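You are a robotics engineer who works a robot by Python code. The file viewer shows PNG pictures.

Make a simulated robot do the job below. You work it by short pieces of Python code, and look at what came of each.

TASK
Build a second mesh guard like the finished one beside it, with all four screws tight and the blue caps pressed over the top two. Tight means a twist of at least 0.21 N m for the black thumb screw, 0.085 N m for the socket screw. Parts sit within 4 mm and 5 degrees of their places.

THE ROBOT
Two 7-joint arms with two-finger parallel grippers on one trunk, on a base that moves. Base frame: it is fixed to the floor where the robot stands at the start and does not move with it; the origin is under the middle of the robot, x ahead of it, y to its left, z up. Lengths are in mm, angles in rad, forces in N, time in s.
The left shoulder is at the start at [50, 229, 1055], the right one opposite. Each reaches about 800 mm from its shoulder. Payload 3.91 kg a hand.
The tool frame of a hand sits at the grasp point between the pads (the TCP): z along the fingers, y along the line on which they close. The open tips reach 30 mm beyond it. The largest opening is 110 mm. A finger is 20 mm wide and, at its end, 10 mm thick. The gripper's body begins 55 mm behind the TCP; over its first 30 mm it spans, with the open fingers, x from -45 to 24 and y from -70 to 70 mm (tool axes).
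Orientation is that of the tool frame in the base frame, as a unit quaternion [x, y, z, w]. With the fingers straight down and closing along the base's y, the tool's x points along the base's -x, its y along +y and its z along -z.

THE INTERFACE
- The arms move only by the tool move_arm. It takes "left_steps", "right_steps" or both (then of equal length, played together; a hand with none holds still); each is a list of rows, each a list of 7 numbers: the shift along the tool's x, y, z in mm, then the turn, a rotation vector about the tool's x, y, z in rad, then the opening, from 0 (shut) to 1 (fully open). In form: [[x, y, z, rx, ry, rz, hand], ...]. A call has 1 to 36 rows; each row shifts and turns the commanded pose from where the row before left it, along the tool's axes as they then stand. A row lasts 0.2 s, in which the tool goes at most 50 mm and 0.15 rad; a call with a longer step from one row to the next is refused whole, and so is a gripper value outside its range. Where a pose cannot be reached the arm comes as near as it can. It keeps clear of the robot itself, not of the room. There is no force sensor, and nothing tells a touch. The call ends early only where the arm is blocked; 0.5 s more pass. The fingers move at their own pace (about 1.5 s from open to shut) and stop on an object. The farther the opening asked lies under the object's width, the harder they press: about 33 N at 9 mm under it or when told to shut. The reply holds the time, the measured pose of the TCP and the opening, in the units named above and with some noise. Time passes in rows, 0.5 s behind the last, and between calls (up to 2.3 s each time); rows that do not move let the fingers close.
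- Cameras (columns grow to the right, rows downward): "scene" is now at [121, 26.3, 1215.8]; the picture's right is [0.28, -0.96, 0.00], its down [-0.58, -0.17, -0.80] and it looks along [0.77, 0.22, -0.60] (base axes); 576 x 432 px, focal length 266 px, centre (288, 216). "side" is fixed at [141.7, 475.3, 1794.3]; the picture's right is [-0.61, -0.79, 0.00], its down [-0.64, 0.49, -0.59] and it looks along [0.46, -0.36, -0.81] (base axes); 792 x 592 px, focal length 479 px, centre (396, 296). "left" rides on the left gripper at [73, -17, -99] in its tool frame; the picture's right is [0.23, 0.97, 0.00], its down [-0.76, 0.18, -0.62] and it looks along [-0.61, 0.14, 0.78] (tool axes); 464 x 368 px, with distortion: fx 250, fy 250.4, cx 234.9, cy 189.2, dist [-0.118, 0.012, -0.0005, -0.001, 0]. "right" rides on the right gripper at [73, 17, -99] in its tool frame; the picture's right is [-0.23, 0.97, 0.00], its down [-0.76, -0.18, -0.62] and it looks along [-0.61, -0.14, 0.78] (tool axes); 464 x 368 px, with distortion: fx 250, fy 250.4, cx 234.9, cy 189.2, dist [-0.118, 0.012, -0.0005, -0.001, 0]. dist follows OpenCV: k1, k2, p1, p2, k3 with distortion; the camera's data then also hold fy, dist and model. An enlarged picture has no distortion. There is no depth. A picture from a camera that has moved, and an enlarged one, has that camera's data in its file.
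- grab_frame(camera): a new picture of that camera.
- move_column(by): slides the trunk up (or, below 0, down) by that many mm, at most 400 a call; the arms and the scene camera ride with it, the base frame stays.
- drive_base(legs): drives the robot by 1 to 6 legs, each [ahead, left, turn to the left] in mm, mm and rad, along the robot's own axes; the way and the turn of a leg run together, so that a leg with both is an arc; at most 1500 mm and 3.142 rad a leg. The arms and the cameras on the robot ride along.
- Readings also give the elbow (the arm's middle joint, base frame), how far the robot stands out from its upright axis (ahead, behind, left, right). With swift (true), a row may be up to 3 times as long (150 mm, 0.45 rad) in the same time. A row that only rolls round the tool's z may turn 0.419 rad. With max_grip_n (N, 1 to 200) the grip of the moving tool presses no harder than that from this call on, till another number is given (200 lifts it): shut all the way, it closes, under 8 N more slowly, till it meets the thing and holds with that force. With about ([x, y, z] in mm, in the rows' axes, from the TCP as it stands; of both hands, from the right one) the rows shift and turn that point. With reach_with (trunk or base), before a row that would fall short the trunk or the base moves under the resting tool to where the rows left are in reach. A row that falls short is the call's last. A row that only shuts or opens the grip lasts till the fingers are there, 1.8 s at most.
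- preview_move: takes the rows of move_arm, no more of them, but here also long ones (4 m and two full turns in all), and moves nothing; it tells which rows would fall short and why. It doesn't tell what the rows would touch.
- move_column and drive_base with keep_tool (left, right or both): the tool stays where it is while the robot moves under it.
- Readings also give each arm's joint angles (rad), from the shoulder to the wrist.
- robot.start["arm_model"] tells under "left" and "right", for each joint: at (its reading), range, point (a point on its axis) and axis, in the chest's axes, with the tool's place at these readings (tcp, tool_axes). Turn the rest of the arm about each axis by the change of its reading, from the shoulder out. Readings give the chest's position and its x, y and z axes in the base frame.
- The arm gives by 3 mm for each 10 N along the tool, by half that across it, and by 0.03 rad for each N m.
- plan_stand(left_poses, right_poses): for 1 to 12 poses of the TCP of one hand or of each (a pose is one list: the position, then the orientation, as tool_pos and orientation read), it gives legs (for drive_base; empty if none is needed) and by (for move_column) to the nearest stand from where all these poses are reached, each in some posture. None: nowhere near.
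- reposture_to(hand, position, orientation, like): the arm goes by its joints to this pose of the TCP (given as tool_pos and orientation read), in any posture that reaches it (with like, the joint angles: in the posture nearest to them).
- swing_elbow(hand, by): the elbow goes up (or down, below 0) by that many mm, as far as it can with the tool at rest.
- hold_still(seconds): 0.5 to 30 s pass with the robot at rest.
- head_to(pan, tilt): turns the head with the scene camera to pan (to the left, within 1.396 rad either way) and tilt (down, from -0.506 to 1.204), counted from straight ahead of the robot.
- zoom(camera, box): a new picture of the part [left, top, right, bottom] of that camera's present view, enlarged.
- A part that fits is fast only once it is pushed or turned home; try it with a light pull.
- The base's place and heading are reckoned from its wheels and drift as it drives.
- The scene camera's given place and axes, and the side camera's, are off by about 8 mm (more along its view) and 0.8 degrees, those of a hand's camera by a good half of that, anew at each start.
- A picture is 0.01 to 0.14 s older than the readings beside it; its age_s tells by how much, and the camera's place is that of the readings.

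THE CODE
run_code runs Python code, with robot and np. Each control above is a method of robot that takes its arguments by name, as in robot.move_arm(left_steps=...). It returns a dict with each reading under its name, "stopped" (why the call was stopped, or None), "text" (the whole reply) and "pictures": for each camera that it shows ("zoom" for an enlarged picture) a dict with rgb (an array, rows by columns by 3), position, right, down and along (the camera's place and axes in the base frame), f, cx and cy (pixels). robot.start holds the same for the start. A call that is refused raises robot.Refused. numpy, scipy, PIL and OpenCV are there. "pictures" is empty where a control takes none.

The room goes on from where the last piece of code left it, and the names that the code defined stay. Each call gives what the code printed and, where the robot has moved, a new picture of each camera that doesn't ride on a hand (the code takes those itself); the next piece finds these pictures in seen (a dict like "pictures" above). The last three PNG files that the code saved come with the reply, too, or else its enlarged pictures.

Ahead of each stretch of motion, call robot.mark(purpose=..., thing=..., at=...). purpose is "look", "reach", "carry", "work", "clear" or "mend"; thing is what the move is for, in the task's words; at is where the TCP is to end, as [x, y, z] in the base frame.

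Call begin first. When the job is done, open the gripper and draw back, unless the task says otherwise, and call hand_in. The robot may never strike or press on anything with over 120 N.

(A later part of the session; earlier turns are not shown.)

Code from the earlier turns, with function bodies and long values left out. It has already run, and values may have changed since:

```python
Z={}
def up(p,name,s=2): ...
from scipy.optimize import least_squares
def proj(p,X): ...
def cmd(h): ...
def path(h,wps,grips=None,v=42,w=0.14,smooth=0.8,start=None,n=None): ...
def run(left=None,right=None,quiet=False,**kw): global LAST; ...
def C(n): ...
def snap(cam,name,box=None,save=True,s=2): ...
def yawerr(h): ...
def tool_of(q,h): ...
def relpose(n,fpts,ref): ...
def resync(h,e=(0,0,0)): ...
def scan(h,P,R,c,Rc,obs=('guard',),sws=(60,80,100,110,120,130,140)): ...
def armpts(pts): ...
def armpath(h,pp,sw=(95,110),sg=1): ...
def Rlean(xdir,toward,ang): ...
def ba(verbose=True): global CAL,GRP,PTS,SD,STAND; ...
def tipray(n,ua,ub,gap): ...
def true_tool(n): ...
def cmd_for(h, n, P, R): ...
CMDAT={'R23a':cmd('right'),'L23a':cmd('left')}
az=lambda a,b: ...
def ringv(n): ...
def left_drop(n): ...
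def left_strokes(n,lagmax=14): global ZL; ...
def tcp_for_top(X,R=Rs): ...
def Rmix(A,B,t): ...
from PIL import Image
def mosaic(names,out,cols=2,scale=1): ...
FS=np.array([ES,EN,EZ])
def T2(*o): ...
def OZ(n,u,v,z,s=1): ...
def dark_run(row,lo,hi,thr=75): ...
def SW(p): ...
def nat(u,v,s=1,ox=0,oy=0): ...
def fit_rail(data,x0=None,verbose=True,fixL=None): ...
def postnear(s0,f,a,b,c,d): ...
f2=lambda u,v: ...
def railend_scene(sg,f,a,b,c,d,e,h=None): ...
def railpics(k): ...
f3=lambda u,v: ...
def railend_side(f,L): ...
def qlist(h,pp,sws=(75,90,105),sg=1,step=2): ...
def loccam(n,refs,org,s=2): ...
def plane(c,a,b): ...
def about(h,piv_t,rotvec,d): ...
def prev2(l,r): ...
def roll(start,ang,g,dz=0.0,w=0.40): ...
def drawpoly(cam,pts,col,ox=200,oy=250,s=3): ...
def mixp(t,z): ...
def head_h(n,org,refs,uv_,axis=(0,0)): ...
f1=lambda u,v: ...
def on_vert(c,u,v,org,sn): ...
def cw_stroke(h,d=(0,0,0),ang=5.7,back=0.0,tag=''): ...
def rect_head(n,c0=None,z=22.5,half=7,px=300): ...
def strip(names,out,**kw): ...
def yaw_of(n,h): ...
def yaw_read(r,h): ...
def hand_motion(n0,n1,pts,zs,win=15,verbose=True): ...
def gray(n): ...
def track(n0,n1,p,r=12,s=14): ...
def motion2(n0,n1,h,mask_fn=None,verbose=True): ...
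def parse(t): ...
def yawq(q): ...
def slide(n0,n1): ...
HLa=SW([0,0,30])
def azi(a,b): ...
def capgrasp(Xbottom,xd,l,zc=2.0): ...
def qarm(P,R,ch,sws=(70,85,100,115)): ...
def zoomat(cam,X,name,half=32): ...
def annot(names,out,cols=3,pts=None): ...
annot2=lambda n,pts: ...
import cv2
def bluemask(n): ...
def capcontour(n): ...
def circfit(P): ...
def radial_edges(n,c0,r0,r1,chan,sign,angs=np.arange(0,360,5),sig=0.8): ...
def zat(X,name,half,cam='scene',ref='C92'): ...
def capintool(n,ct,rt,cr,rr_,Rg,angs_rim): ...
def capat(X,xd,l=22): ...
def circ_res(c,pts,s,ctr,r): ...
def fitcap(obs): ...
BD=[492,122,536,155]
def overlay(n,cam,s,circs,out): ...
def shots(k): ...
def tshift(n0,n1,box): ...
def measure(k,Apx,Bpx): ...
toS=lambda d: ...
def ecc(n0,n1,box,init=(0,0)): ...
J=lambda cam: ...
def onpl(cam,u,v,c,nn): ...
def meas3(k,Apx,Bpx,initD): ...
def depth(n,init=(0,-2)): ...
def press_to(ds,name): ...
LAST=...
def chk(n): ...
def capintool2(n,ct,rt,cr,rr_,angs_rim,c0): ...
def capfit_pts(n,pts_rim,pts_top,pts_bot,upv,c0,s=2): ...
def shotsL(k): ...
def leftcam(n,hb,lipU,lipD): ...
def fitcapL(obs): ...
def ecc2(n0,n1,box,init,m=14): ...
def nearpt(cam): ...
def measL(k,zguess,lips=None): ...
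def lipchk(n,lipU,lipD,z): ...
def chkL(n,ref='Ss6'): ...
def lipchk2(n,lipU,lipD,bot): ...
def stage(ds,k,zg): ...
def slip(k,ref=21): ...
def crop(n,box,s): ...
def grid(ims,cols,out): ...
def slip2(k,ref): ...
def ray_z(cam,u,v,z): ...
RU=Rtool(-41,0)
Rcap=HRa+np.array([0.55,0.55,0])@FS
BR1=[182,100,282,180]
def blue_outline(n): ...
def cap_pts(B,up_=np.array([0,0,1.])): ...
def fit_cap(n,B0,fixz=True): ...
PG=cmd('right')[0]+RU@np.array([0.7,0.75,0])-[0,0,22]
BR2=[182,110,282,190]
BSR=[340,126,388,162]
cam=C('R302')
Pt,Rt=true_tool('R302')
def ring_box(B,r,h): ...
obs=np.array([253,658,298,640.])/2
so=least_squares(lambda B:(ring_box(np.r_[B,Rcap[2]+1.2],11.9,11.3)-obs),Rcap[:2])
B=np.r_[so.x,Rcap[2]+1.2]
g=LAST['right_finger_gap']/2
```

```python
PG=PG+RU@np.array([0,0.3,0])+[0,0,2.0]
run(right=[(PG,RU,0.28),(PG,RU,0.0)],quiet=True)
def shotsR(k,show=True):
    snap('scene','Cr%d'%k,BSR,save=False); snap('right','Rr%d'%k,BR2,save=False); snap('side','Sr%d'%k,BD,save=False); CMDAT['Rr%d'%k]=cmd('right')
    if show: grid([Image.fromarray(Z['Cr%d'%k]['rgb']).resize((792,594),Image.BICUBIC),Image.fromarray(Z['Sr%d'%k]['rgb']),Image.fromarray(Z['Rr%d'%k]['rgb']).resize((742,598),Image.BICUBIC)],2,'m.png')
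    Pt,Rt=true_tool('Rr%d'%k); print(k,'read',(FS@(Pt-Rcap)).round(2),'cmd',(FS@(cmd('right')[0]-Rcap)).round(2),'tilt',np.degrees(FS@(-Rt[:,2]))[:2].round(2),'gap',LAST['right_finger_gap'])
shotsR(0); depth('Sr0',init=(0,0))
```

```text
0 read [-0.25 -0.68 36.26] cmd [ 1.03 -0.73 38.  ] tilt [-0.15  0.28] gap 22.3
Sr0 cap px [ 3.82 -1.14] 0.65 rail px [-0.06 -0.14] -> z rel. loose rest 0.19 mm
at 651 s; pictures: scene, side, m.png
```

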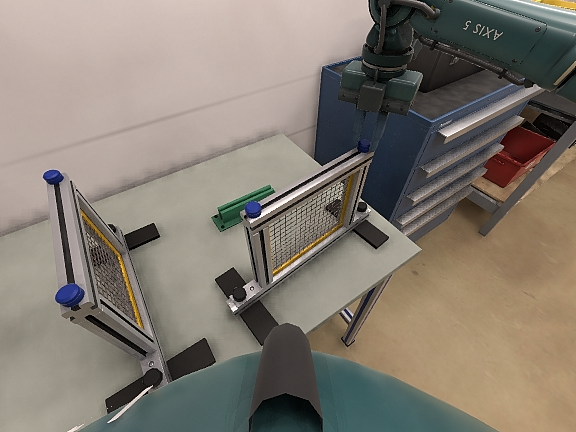

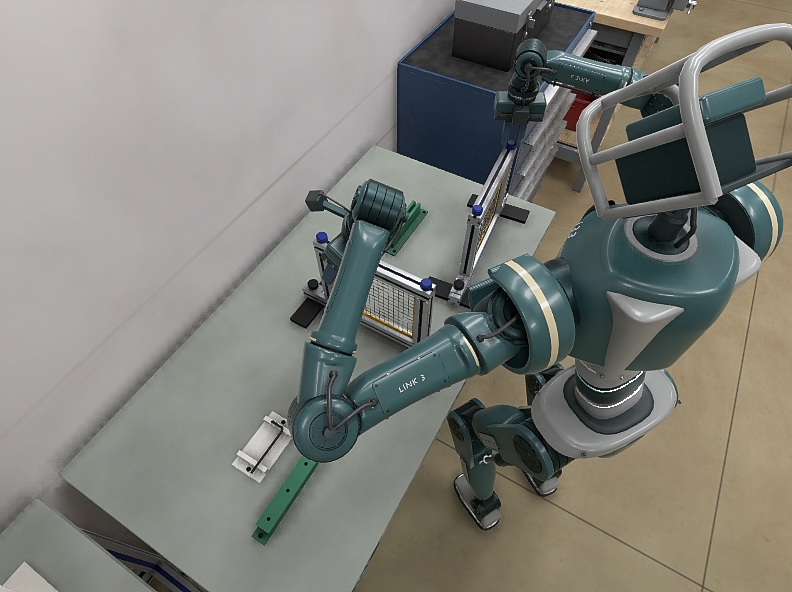

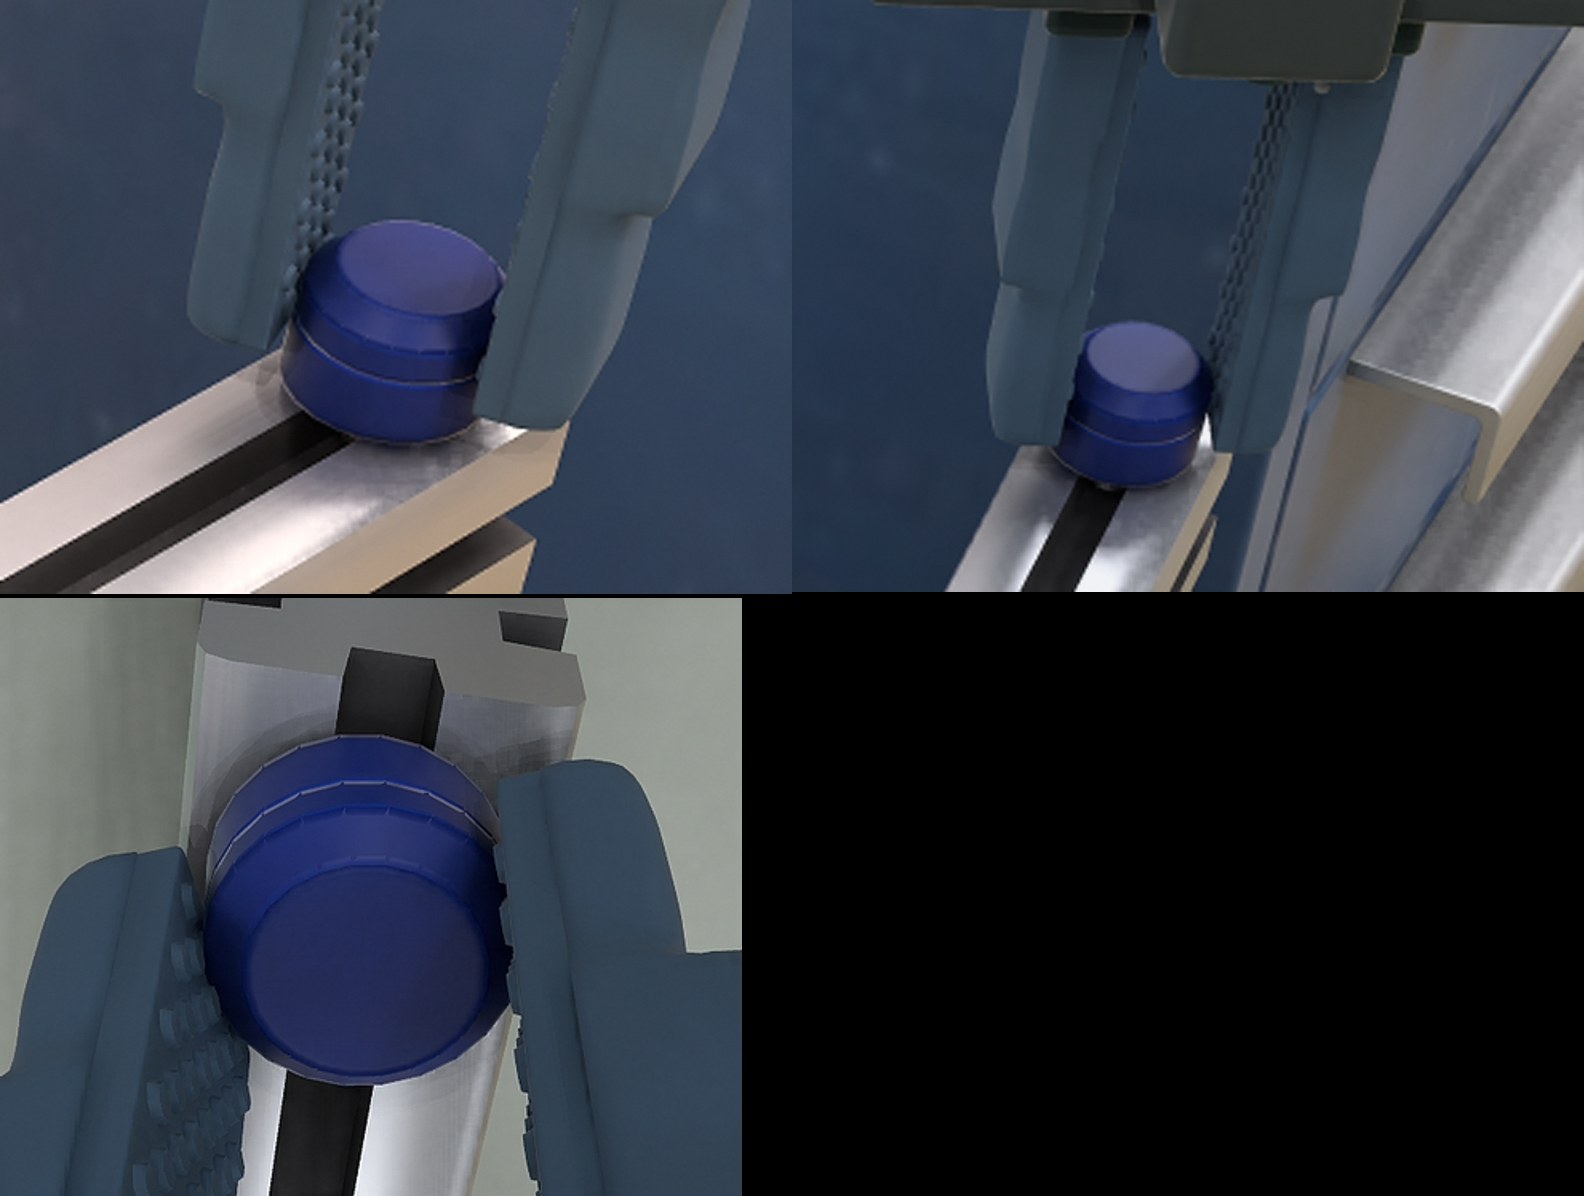

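```python
Z['Cr-1']=Z['C401']; Z['Sr-1']=Z['S401']
kS2,kD2=C('Cr0'),C('Sr0')
def measR(k,zg,ref=0):
    q=np.array([0,0,11.]); B0=Rcap+[0,0,1.3]
    def near(cam): d=(cam['position']-B0)*[1,1,0]; return d/np.linalg.norm(d)*6.0+q
    sh=lambda cam,x:proj(cam,B0+x@FS+near(cam))[0]-proj(cam,B0+near(cam))[0]
    g=np.array([0,0,zg])
    dS,m1=ecc2('Cr%d'%ref,'Cr%d'%k,(232,152,348,290),sh(kS2,g),m=16); rS,m3=ecc2('Cr%d'%ref,'Cr%d'%k,(250,368,400,416),(0,0),m=12); 
    dD,m2=ecc2('Sr%d'%ref,'Sr%d'%k,(295,312,405,455),sh(kD2,g),m=16); rD,m4=ecc2('Sr%d'%ref,'Sr%d'%k,(372,505,436,578),(0,0),m=10)
    so=least_squares(lambda x:np.r_[(sh(kS2,x)-(dS-rS))/6.2,(sh(kD2,x)-(dD-rD))/6.6],g)
    print('  cap rel. ref',so.x.round(2),'res',so.fun.round(2),'match',m1,m2,m3,m4,'rail px',rS.round(2),rD.round(2)); return so.x
x_free=measR(-1,0)
robot.mark(purpose='mend',thing='right blue cap',at=[float(v) for v in PG+[0,0,14]])
run(right=[(PG+[0,0,d],RU,0.0) for d in (1.5,3.5,6.5,10,13,14)],quiet=True)
shotsR(1); measR(1,14)
print(ecc2('Rr0','Rr1',(300,230,620,560),(0,0),m=20))
```

```text
cap rel. ref [-0.19  0.21 -0.02] res [-0.01  0.01  0.   -0.02] match 0.79 0.9 0.94 0.99 rail px [-0.89  0.03] [-0.01 -0.03]
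1 read [-0.75 -1.41 49.17] cmd [ 1.03 -0.73 52.  ] tilt [-0.13  0.24] gap 22.3
  cap rel. ref [ 1.01 -0.32 13.71] res [ 0.01 -0.02 -0.01  0.02] match 0.88 0.94 0.97 0.98 rail px [-1.2  -0.14] [-0.01  0.  ]
(array([0., 0.]), 0.91)
at 653 s; pictures: scene, side, m.png
```

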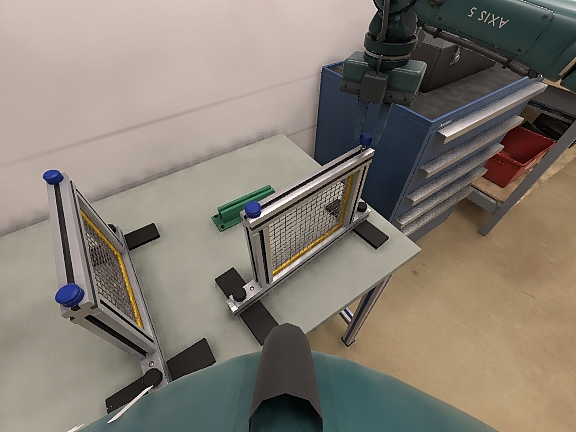

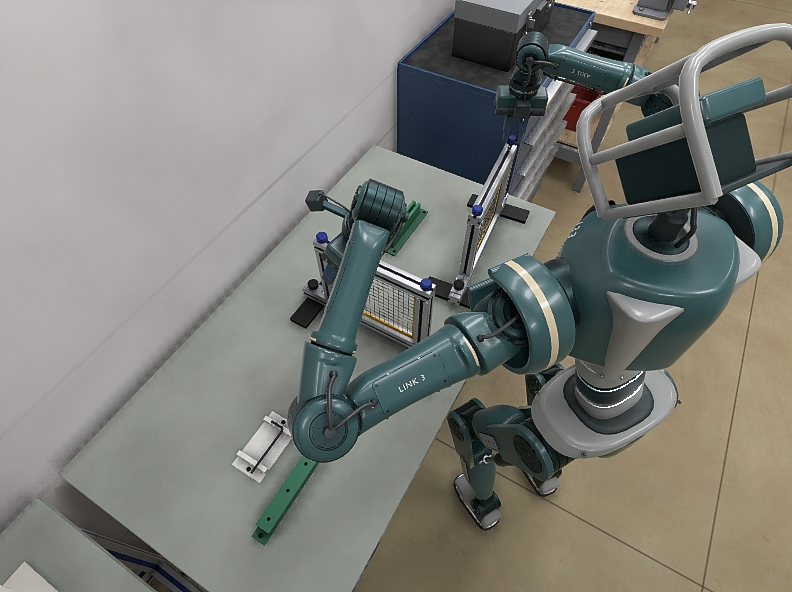

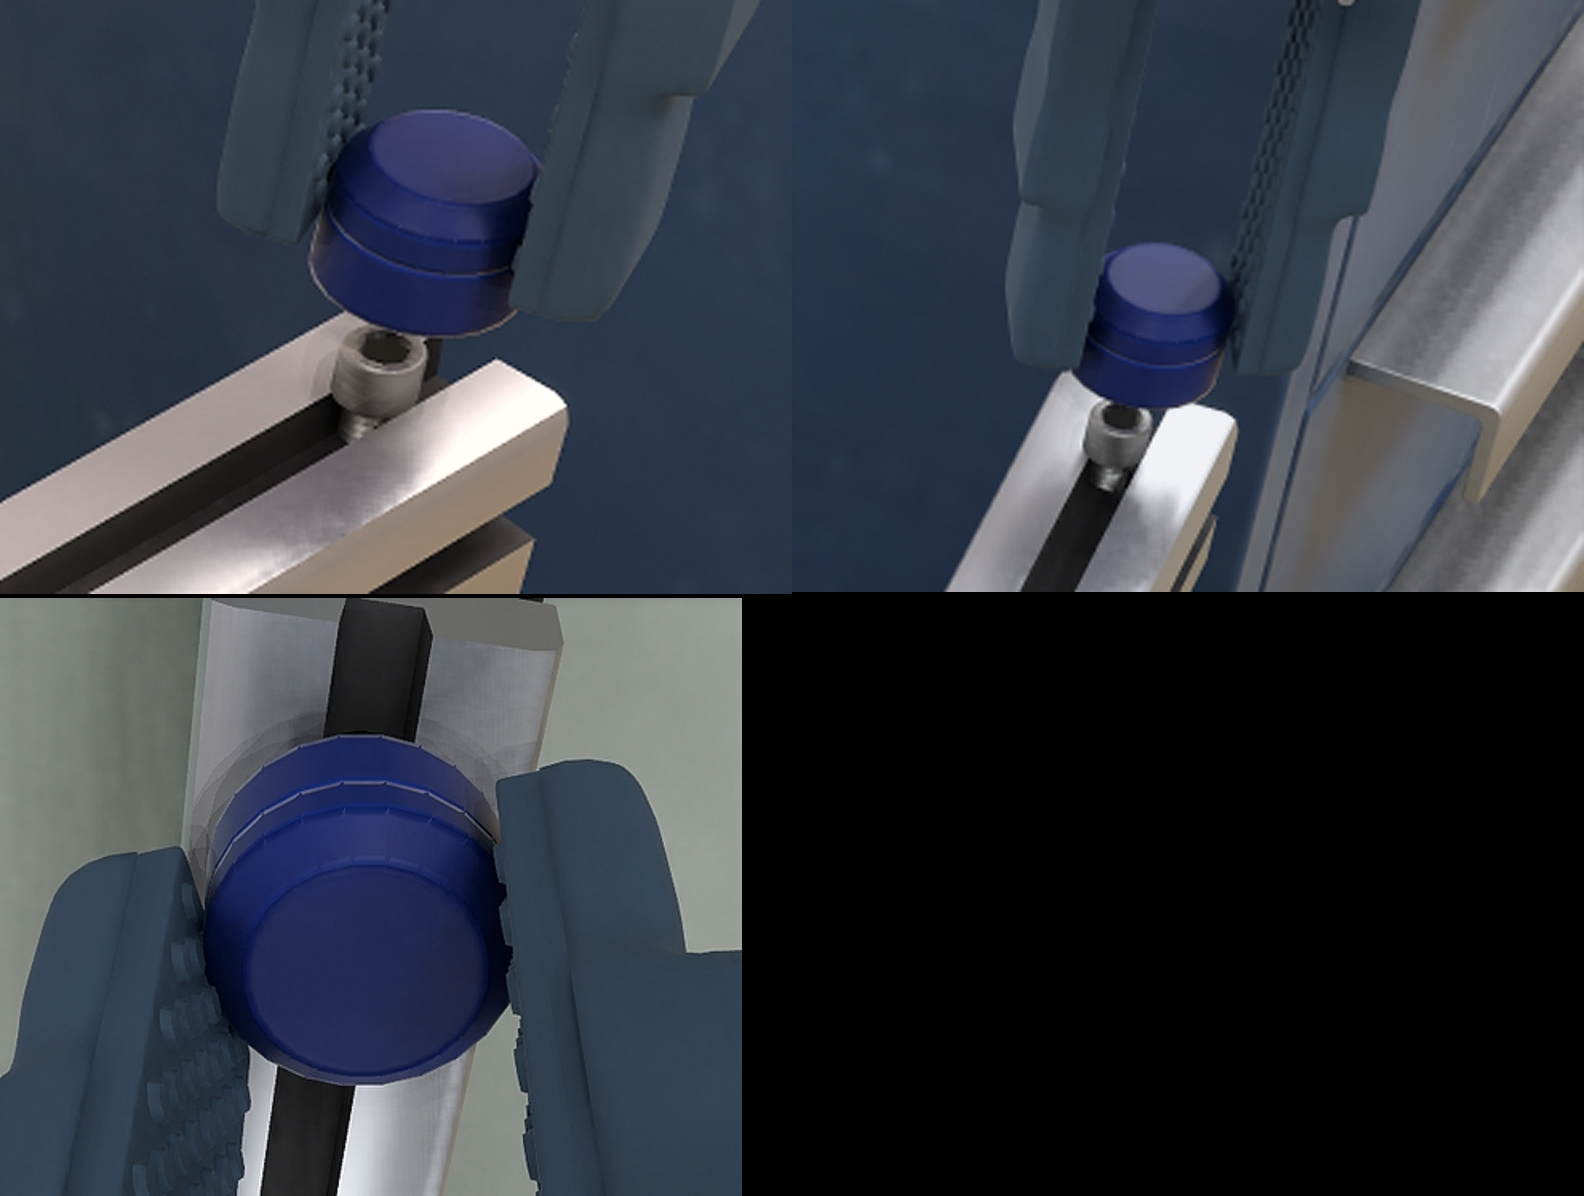

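```python
grid([crop('Cr1',(220,210,420,360),4),crop('Sr1',(260,370,460,520),4)],2,'m.png')
```

```text
at 653 s; pictures: m.png
```

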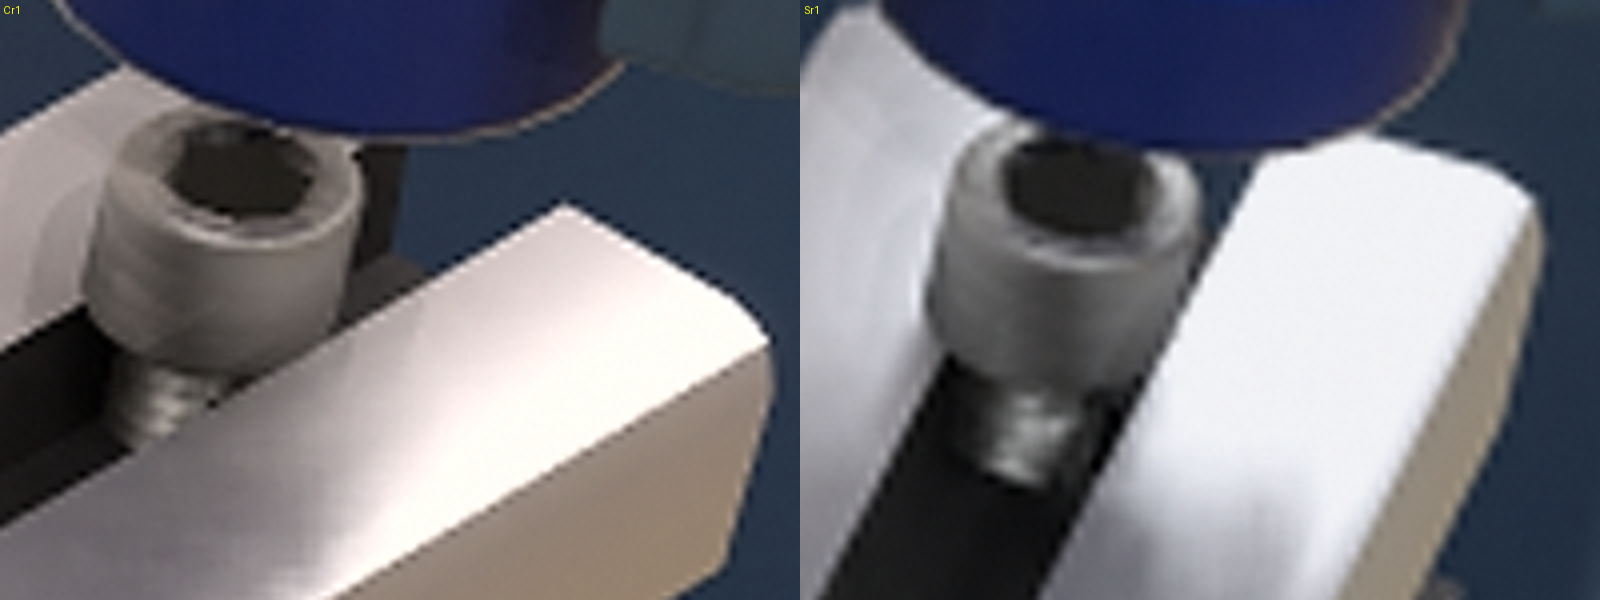

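```python
def tri2(obs,X0):
    so=least_squares(lambda X:np.concatenate([proj(c,X)[0]-np.array(uv) for c,uv in obs]),X0); return so.x,so.fun
c1,c2=C('Cr1'),C('S302')
Hh,e1=tri2([(c1,(279.5,253)),(c2,(329.6,416))],Rcap); Lp,e2=tri2([(c1,(361.5,260.75)),(c2,(382,397.4))],Rcap)
print('head top rel lip corner',(FS@(Hh-Lp)).round(2),e1.round(1),e2.round(1))
grid([crop('C401',(190,140,400,340),4),crop('S401',(235,305,445,505),4)],2,'m.png')
```

```text
head top rel lip corner [-15.54   5.03   5.62] [ 1.1 -2.2 -0.5  2.4] [ 1.1 -2.1 -0.5  2.3]
at 653 s; pictures: m.png
```

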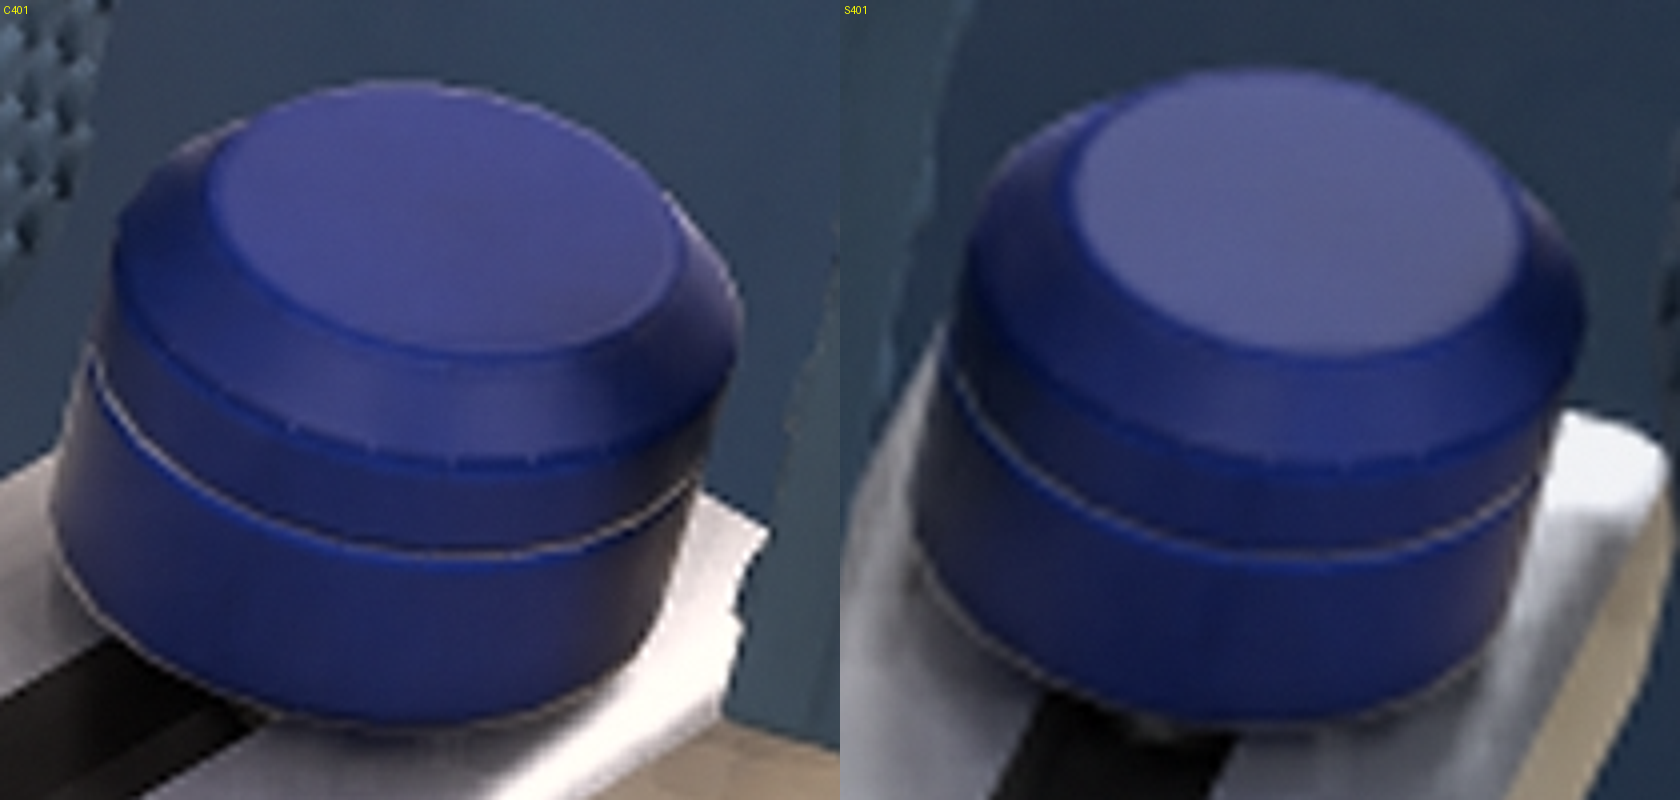

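```python
Ct,e3=tri2([(c1,(301.5-0.31,194.75-0.17)),(c2,(349.25,358))],Rcap)
print('free cap top rel head top',(FS@(Ct-Hh)).round(2),e3.round(1),' rel lip',(FS@(Ct-Lp)).round(2))
print('head centre in measR frame',(x_free-FS@(Ct-Hh))[:2].round(2))
```

```text
free cap top rel head top [ 0.72 -0.79 10.52] [ 1.  -2.  -0.5  2.2]  rel lip [-14.82   4.23  16.14]
head centre in measR frame [-0.91  1.  ]
at 653 s; pictures: none, as the robot has not moved
```

```python
PM=PG+np.array([-1.7,0.95,0])@FS
robot.mark(purpose='mend',thing='right blue cap',at=[float(v) for v in PM+[0,0,6.8]])
run(right=[(PG+(PM-PG)*f+[0,0,d],RU,0.0) for f,d in ((0.6,13),(1,11),(1,9),(1,7.5),(1,6.8))],quiet=True)
shotsR(2); x=measR(2,6.3)
```

```text
2 read [-1.45 -0.56 40.86] cmd [-0.67  0.22 44.8 ] tilt [-0.15  0.31] gap 22.3
  cap rel. ref [-0.8   1.48  5.97] res [-0.  0.  0. -0.] match 0.94 0.97 0.98 0.98 rail px [-0.99 -0.05] [-0.01 -0.04]
at 654 s; pictures: scene, side, m.png
```

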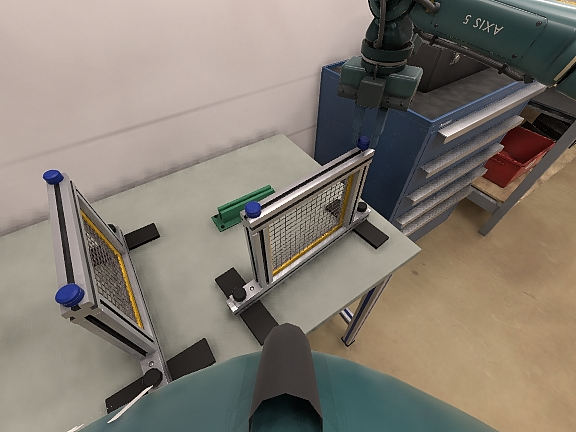

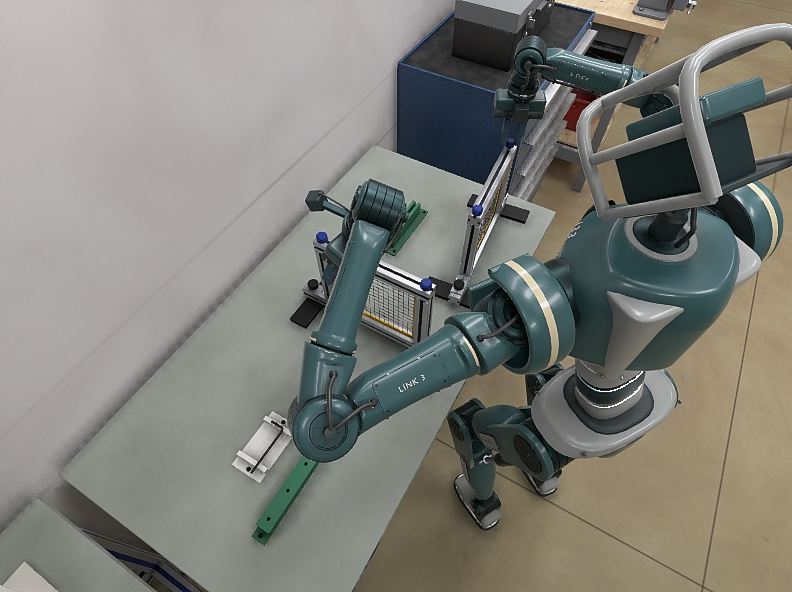

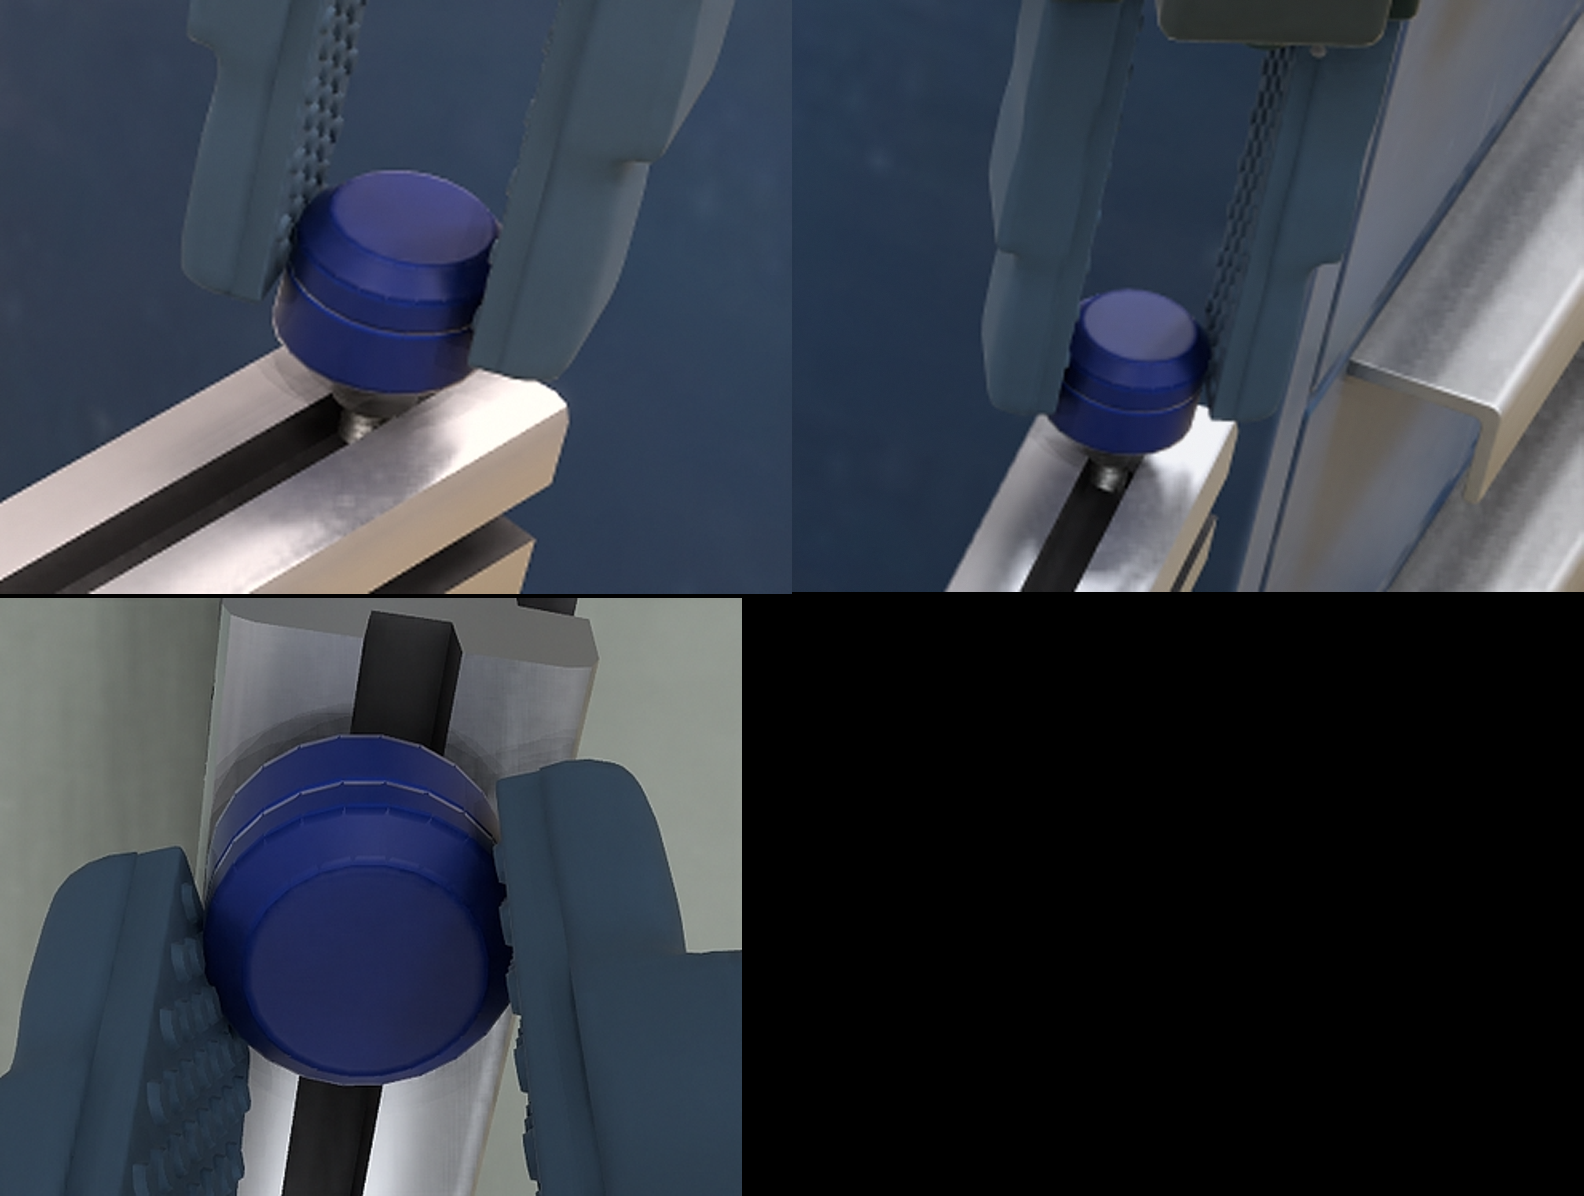

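```python
PM=PM+np.array([0,-0.2,0])@FS
run(right=[(PM+[0,0,d],RU,0.0) for d in (5.6,4.3,3.1,2.2)],quiet=True)
shotsR(3); x=measR(3,1.5)
```

```text
3 read [-1.12 -0.34 37.03] cmd [-0.67  0.02 40.2 ] tilt [-0.1  0.3] gap 22.3
  cap rel. ref [-0.83  0.24  1.66] res [ 0.01 -0.03 -0.01  0.03] match 0.97 0.94 0.98 0.99 rail px [-1.22 -0.19] [-0.02 -0.05]
at 655 s; pictures: scene, side, m.png
```

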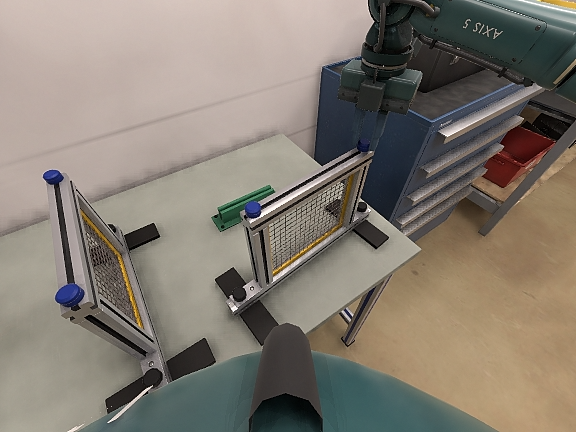

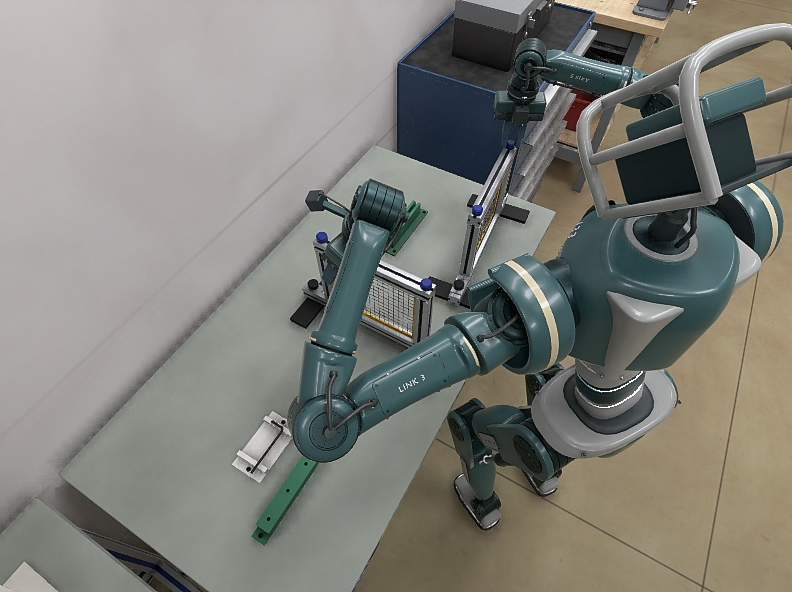

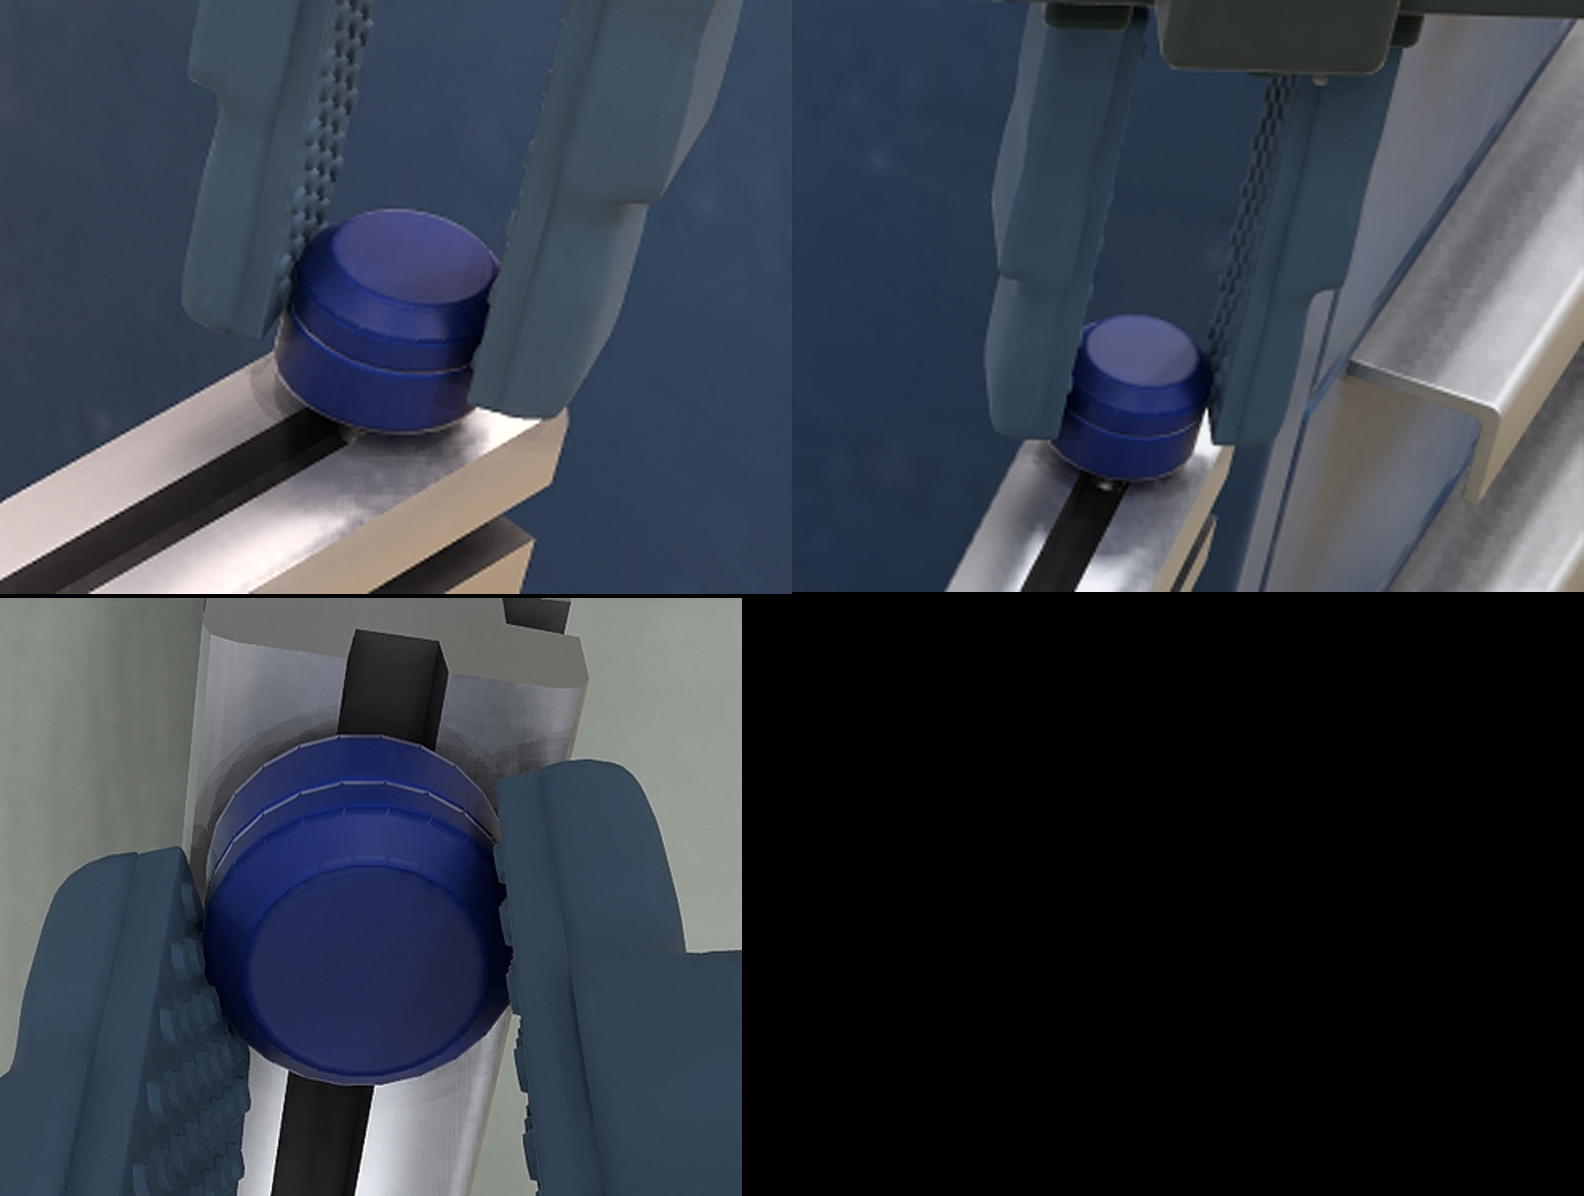

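```python
robot.mark(purpose='work',thing='right blue cap',at=[float(v) for v in PM-[0,0,0.8]])
def stageR(ds,k,zg):
    run(right=[(PM+[0,0,d],RU,0.0) for d in ds],quiet=True); shotsR(k); x=measR(k,zg)
    print('  slip px',ecc2('Rr0','Rr%d'%k,(330,200,580,420),(0,0),m=30)); return x
stageR([0.3,-2,-4.7,-7.4],4,-0.7)
stageR([-9.5,-11.6],5,-0.9)
```

```text
4 read [-0.46 -0.89 34.5 ] cmd [-0.67  0.02 30.6 ] tilt [-0.4   0.08] gap 22.3
  cap rel. ref [-0.38 -0.16 -1.05] res [ 0.04 -0.08 -0.02  0.09] match 0.95 0.94 0.97 0.99 rail px [-3.36 -0.04] [-0.02 -0.04]
  slip px (array([0., 0.]), 0.96)
5 read [-0.67 -1.78 33.06] cmd [-0.67  0.02 26.4 ] tilt [-0.42  0.  ] gap 22.3
  cap rel. ref [-0.31 -0.09 -1.13] res [ 0.02 -0.05 -0.01  0.05] match 0.92 0.95 0.98 0.99 rail px [-4.45 -0.19] [-0.07 -0.16]
  slip px (array([0., 0.]), 0.96)
at 656 s; pictures: scene, side, m.png
```

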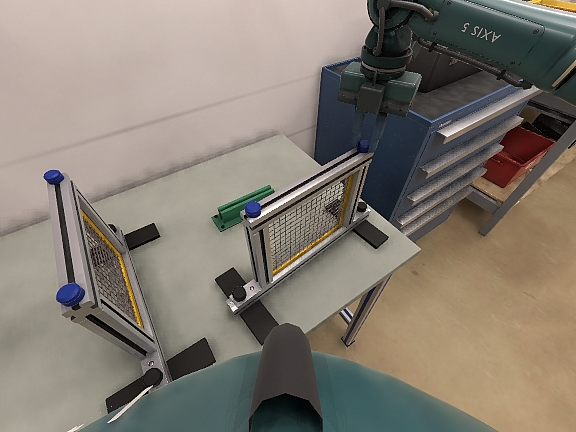

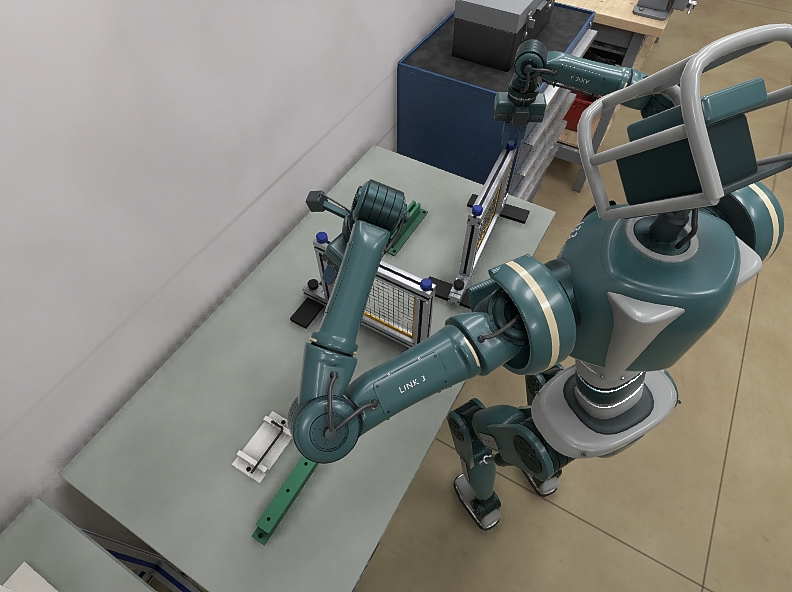

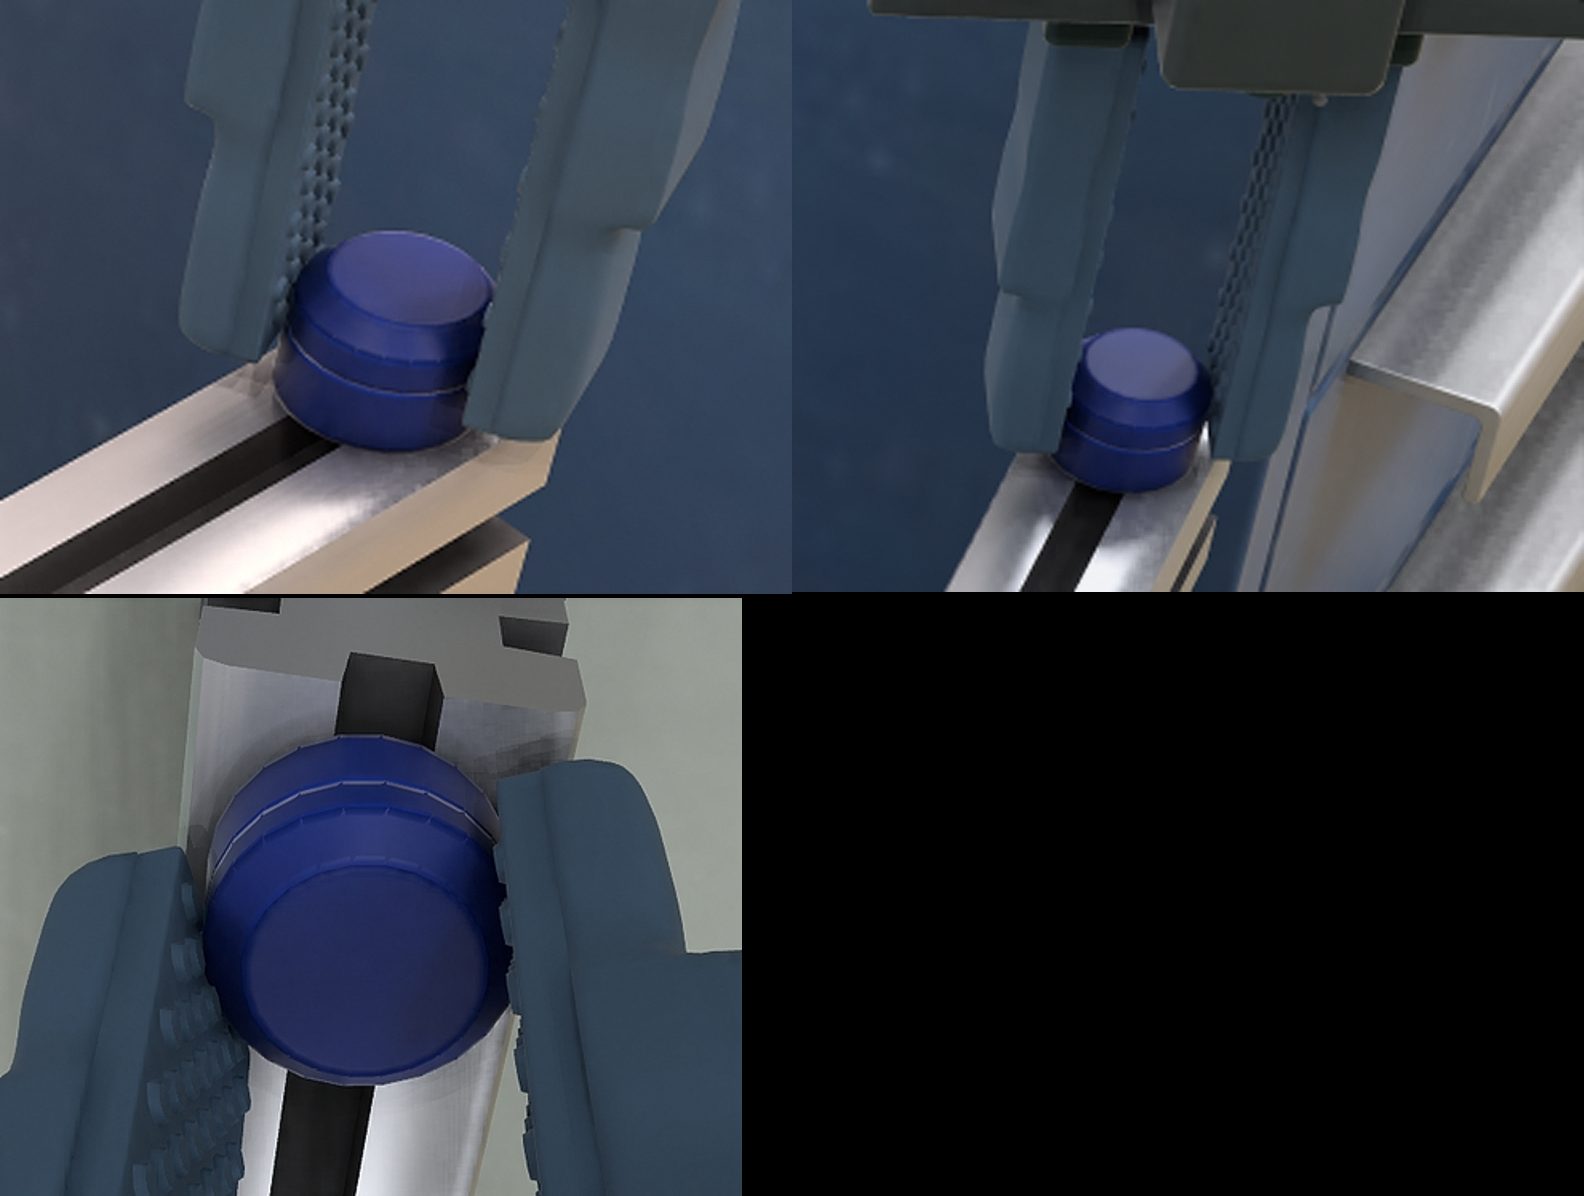

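```python
robot.mark(purpose='clear',thing='right blue cap',at=[float(v) for v in PM-[0,0,1.2]])
run(right=[(PM+[0,0,d],RU,g) for d,g in [(-8,0),(-4.5,0),(-1.6,0),(-1.2,0),(-1.2,0.28)]],quiet=True)
shotsR(6); x=measR(6,-1.2); x=measR(6,-1.2,ref=-1)
```

```text
6 read [ 0.4  -1.6  33.53] cmd [-0.67  0.02 36.8 ] tilt [0.02 0.04] gap 31.4
  cap rel. ref [-0.16  0.39 -0.08] res [-0.    0.01  0.   -0.01] match 0.75 0.9 0.94 0.99 rail px [-0.35 -0.28] [-0.03 -0.08]
  cap rel. ref [ 0.2   0.14 -0.11] res [-0.02  0.04  0.01 -0.04] match 0.9 0.96 0.98 0.99 rail px [0.49 0.24] [-0.02 -0.06]
at 658 s; pictures: scene, side, m.png
```

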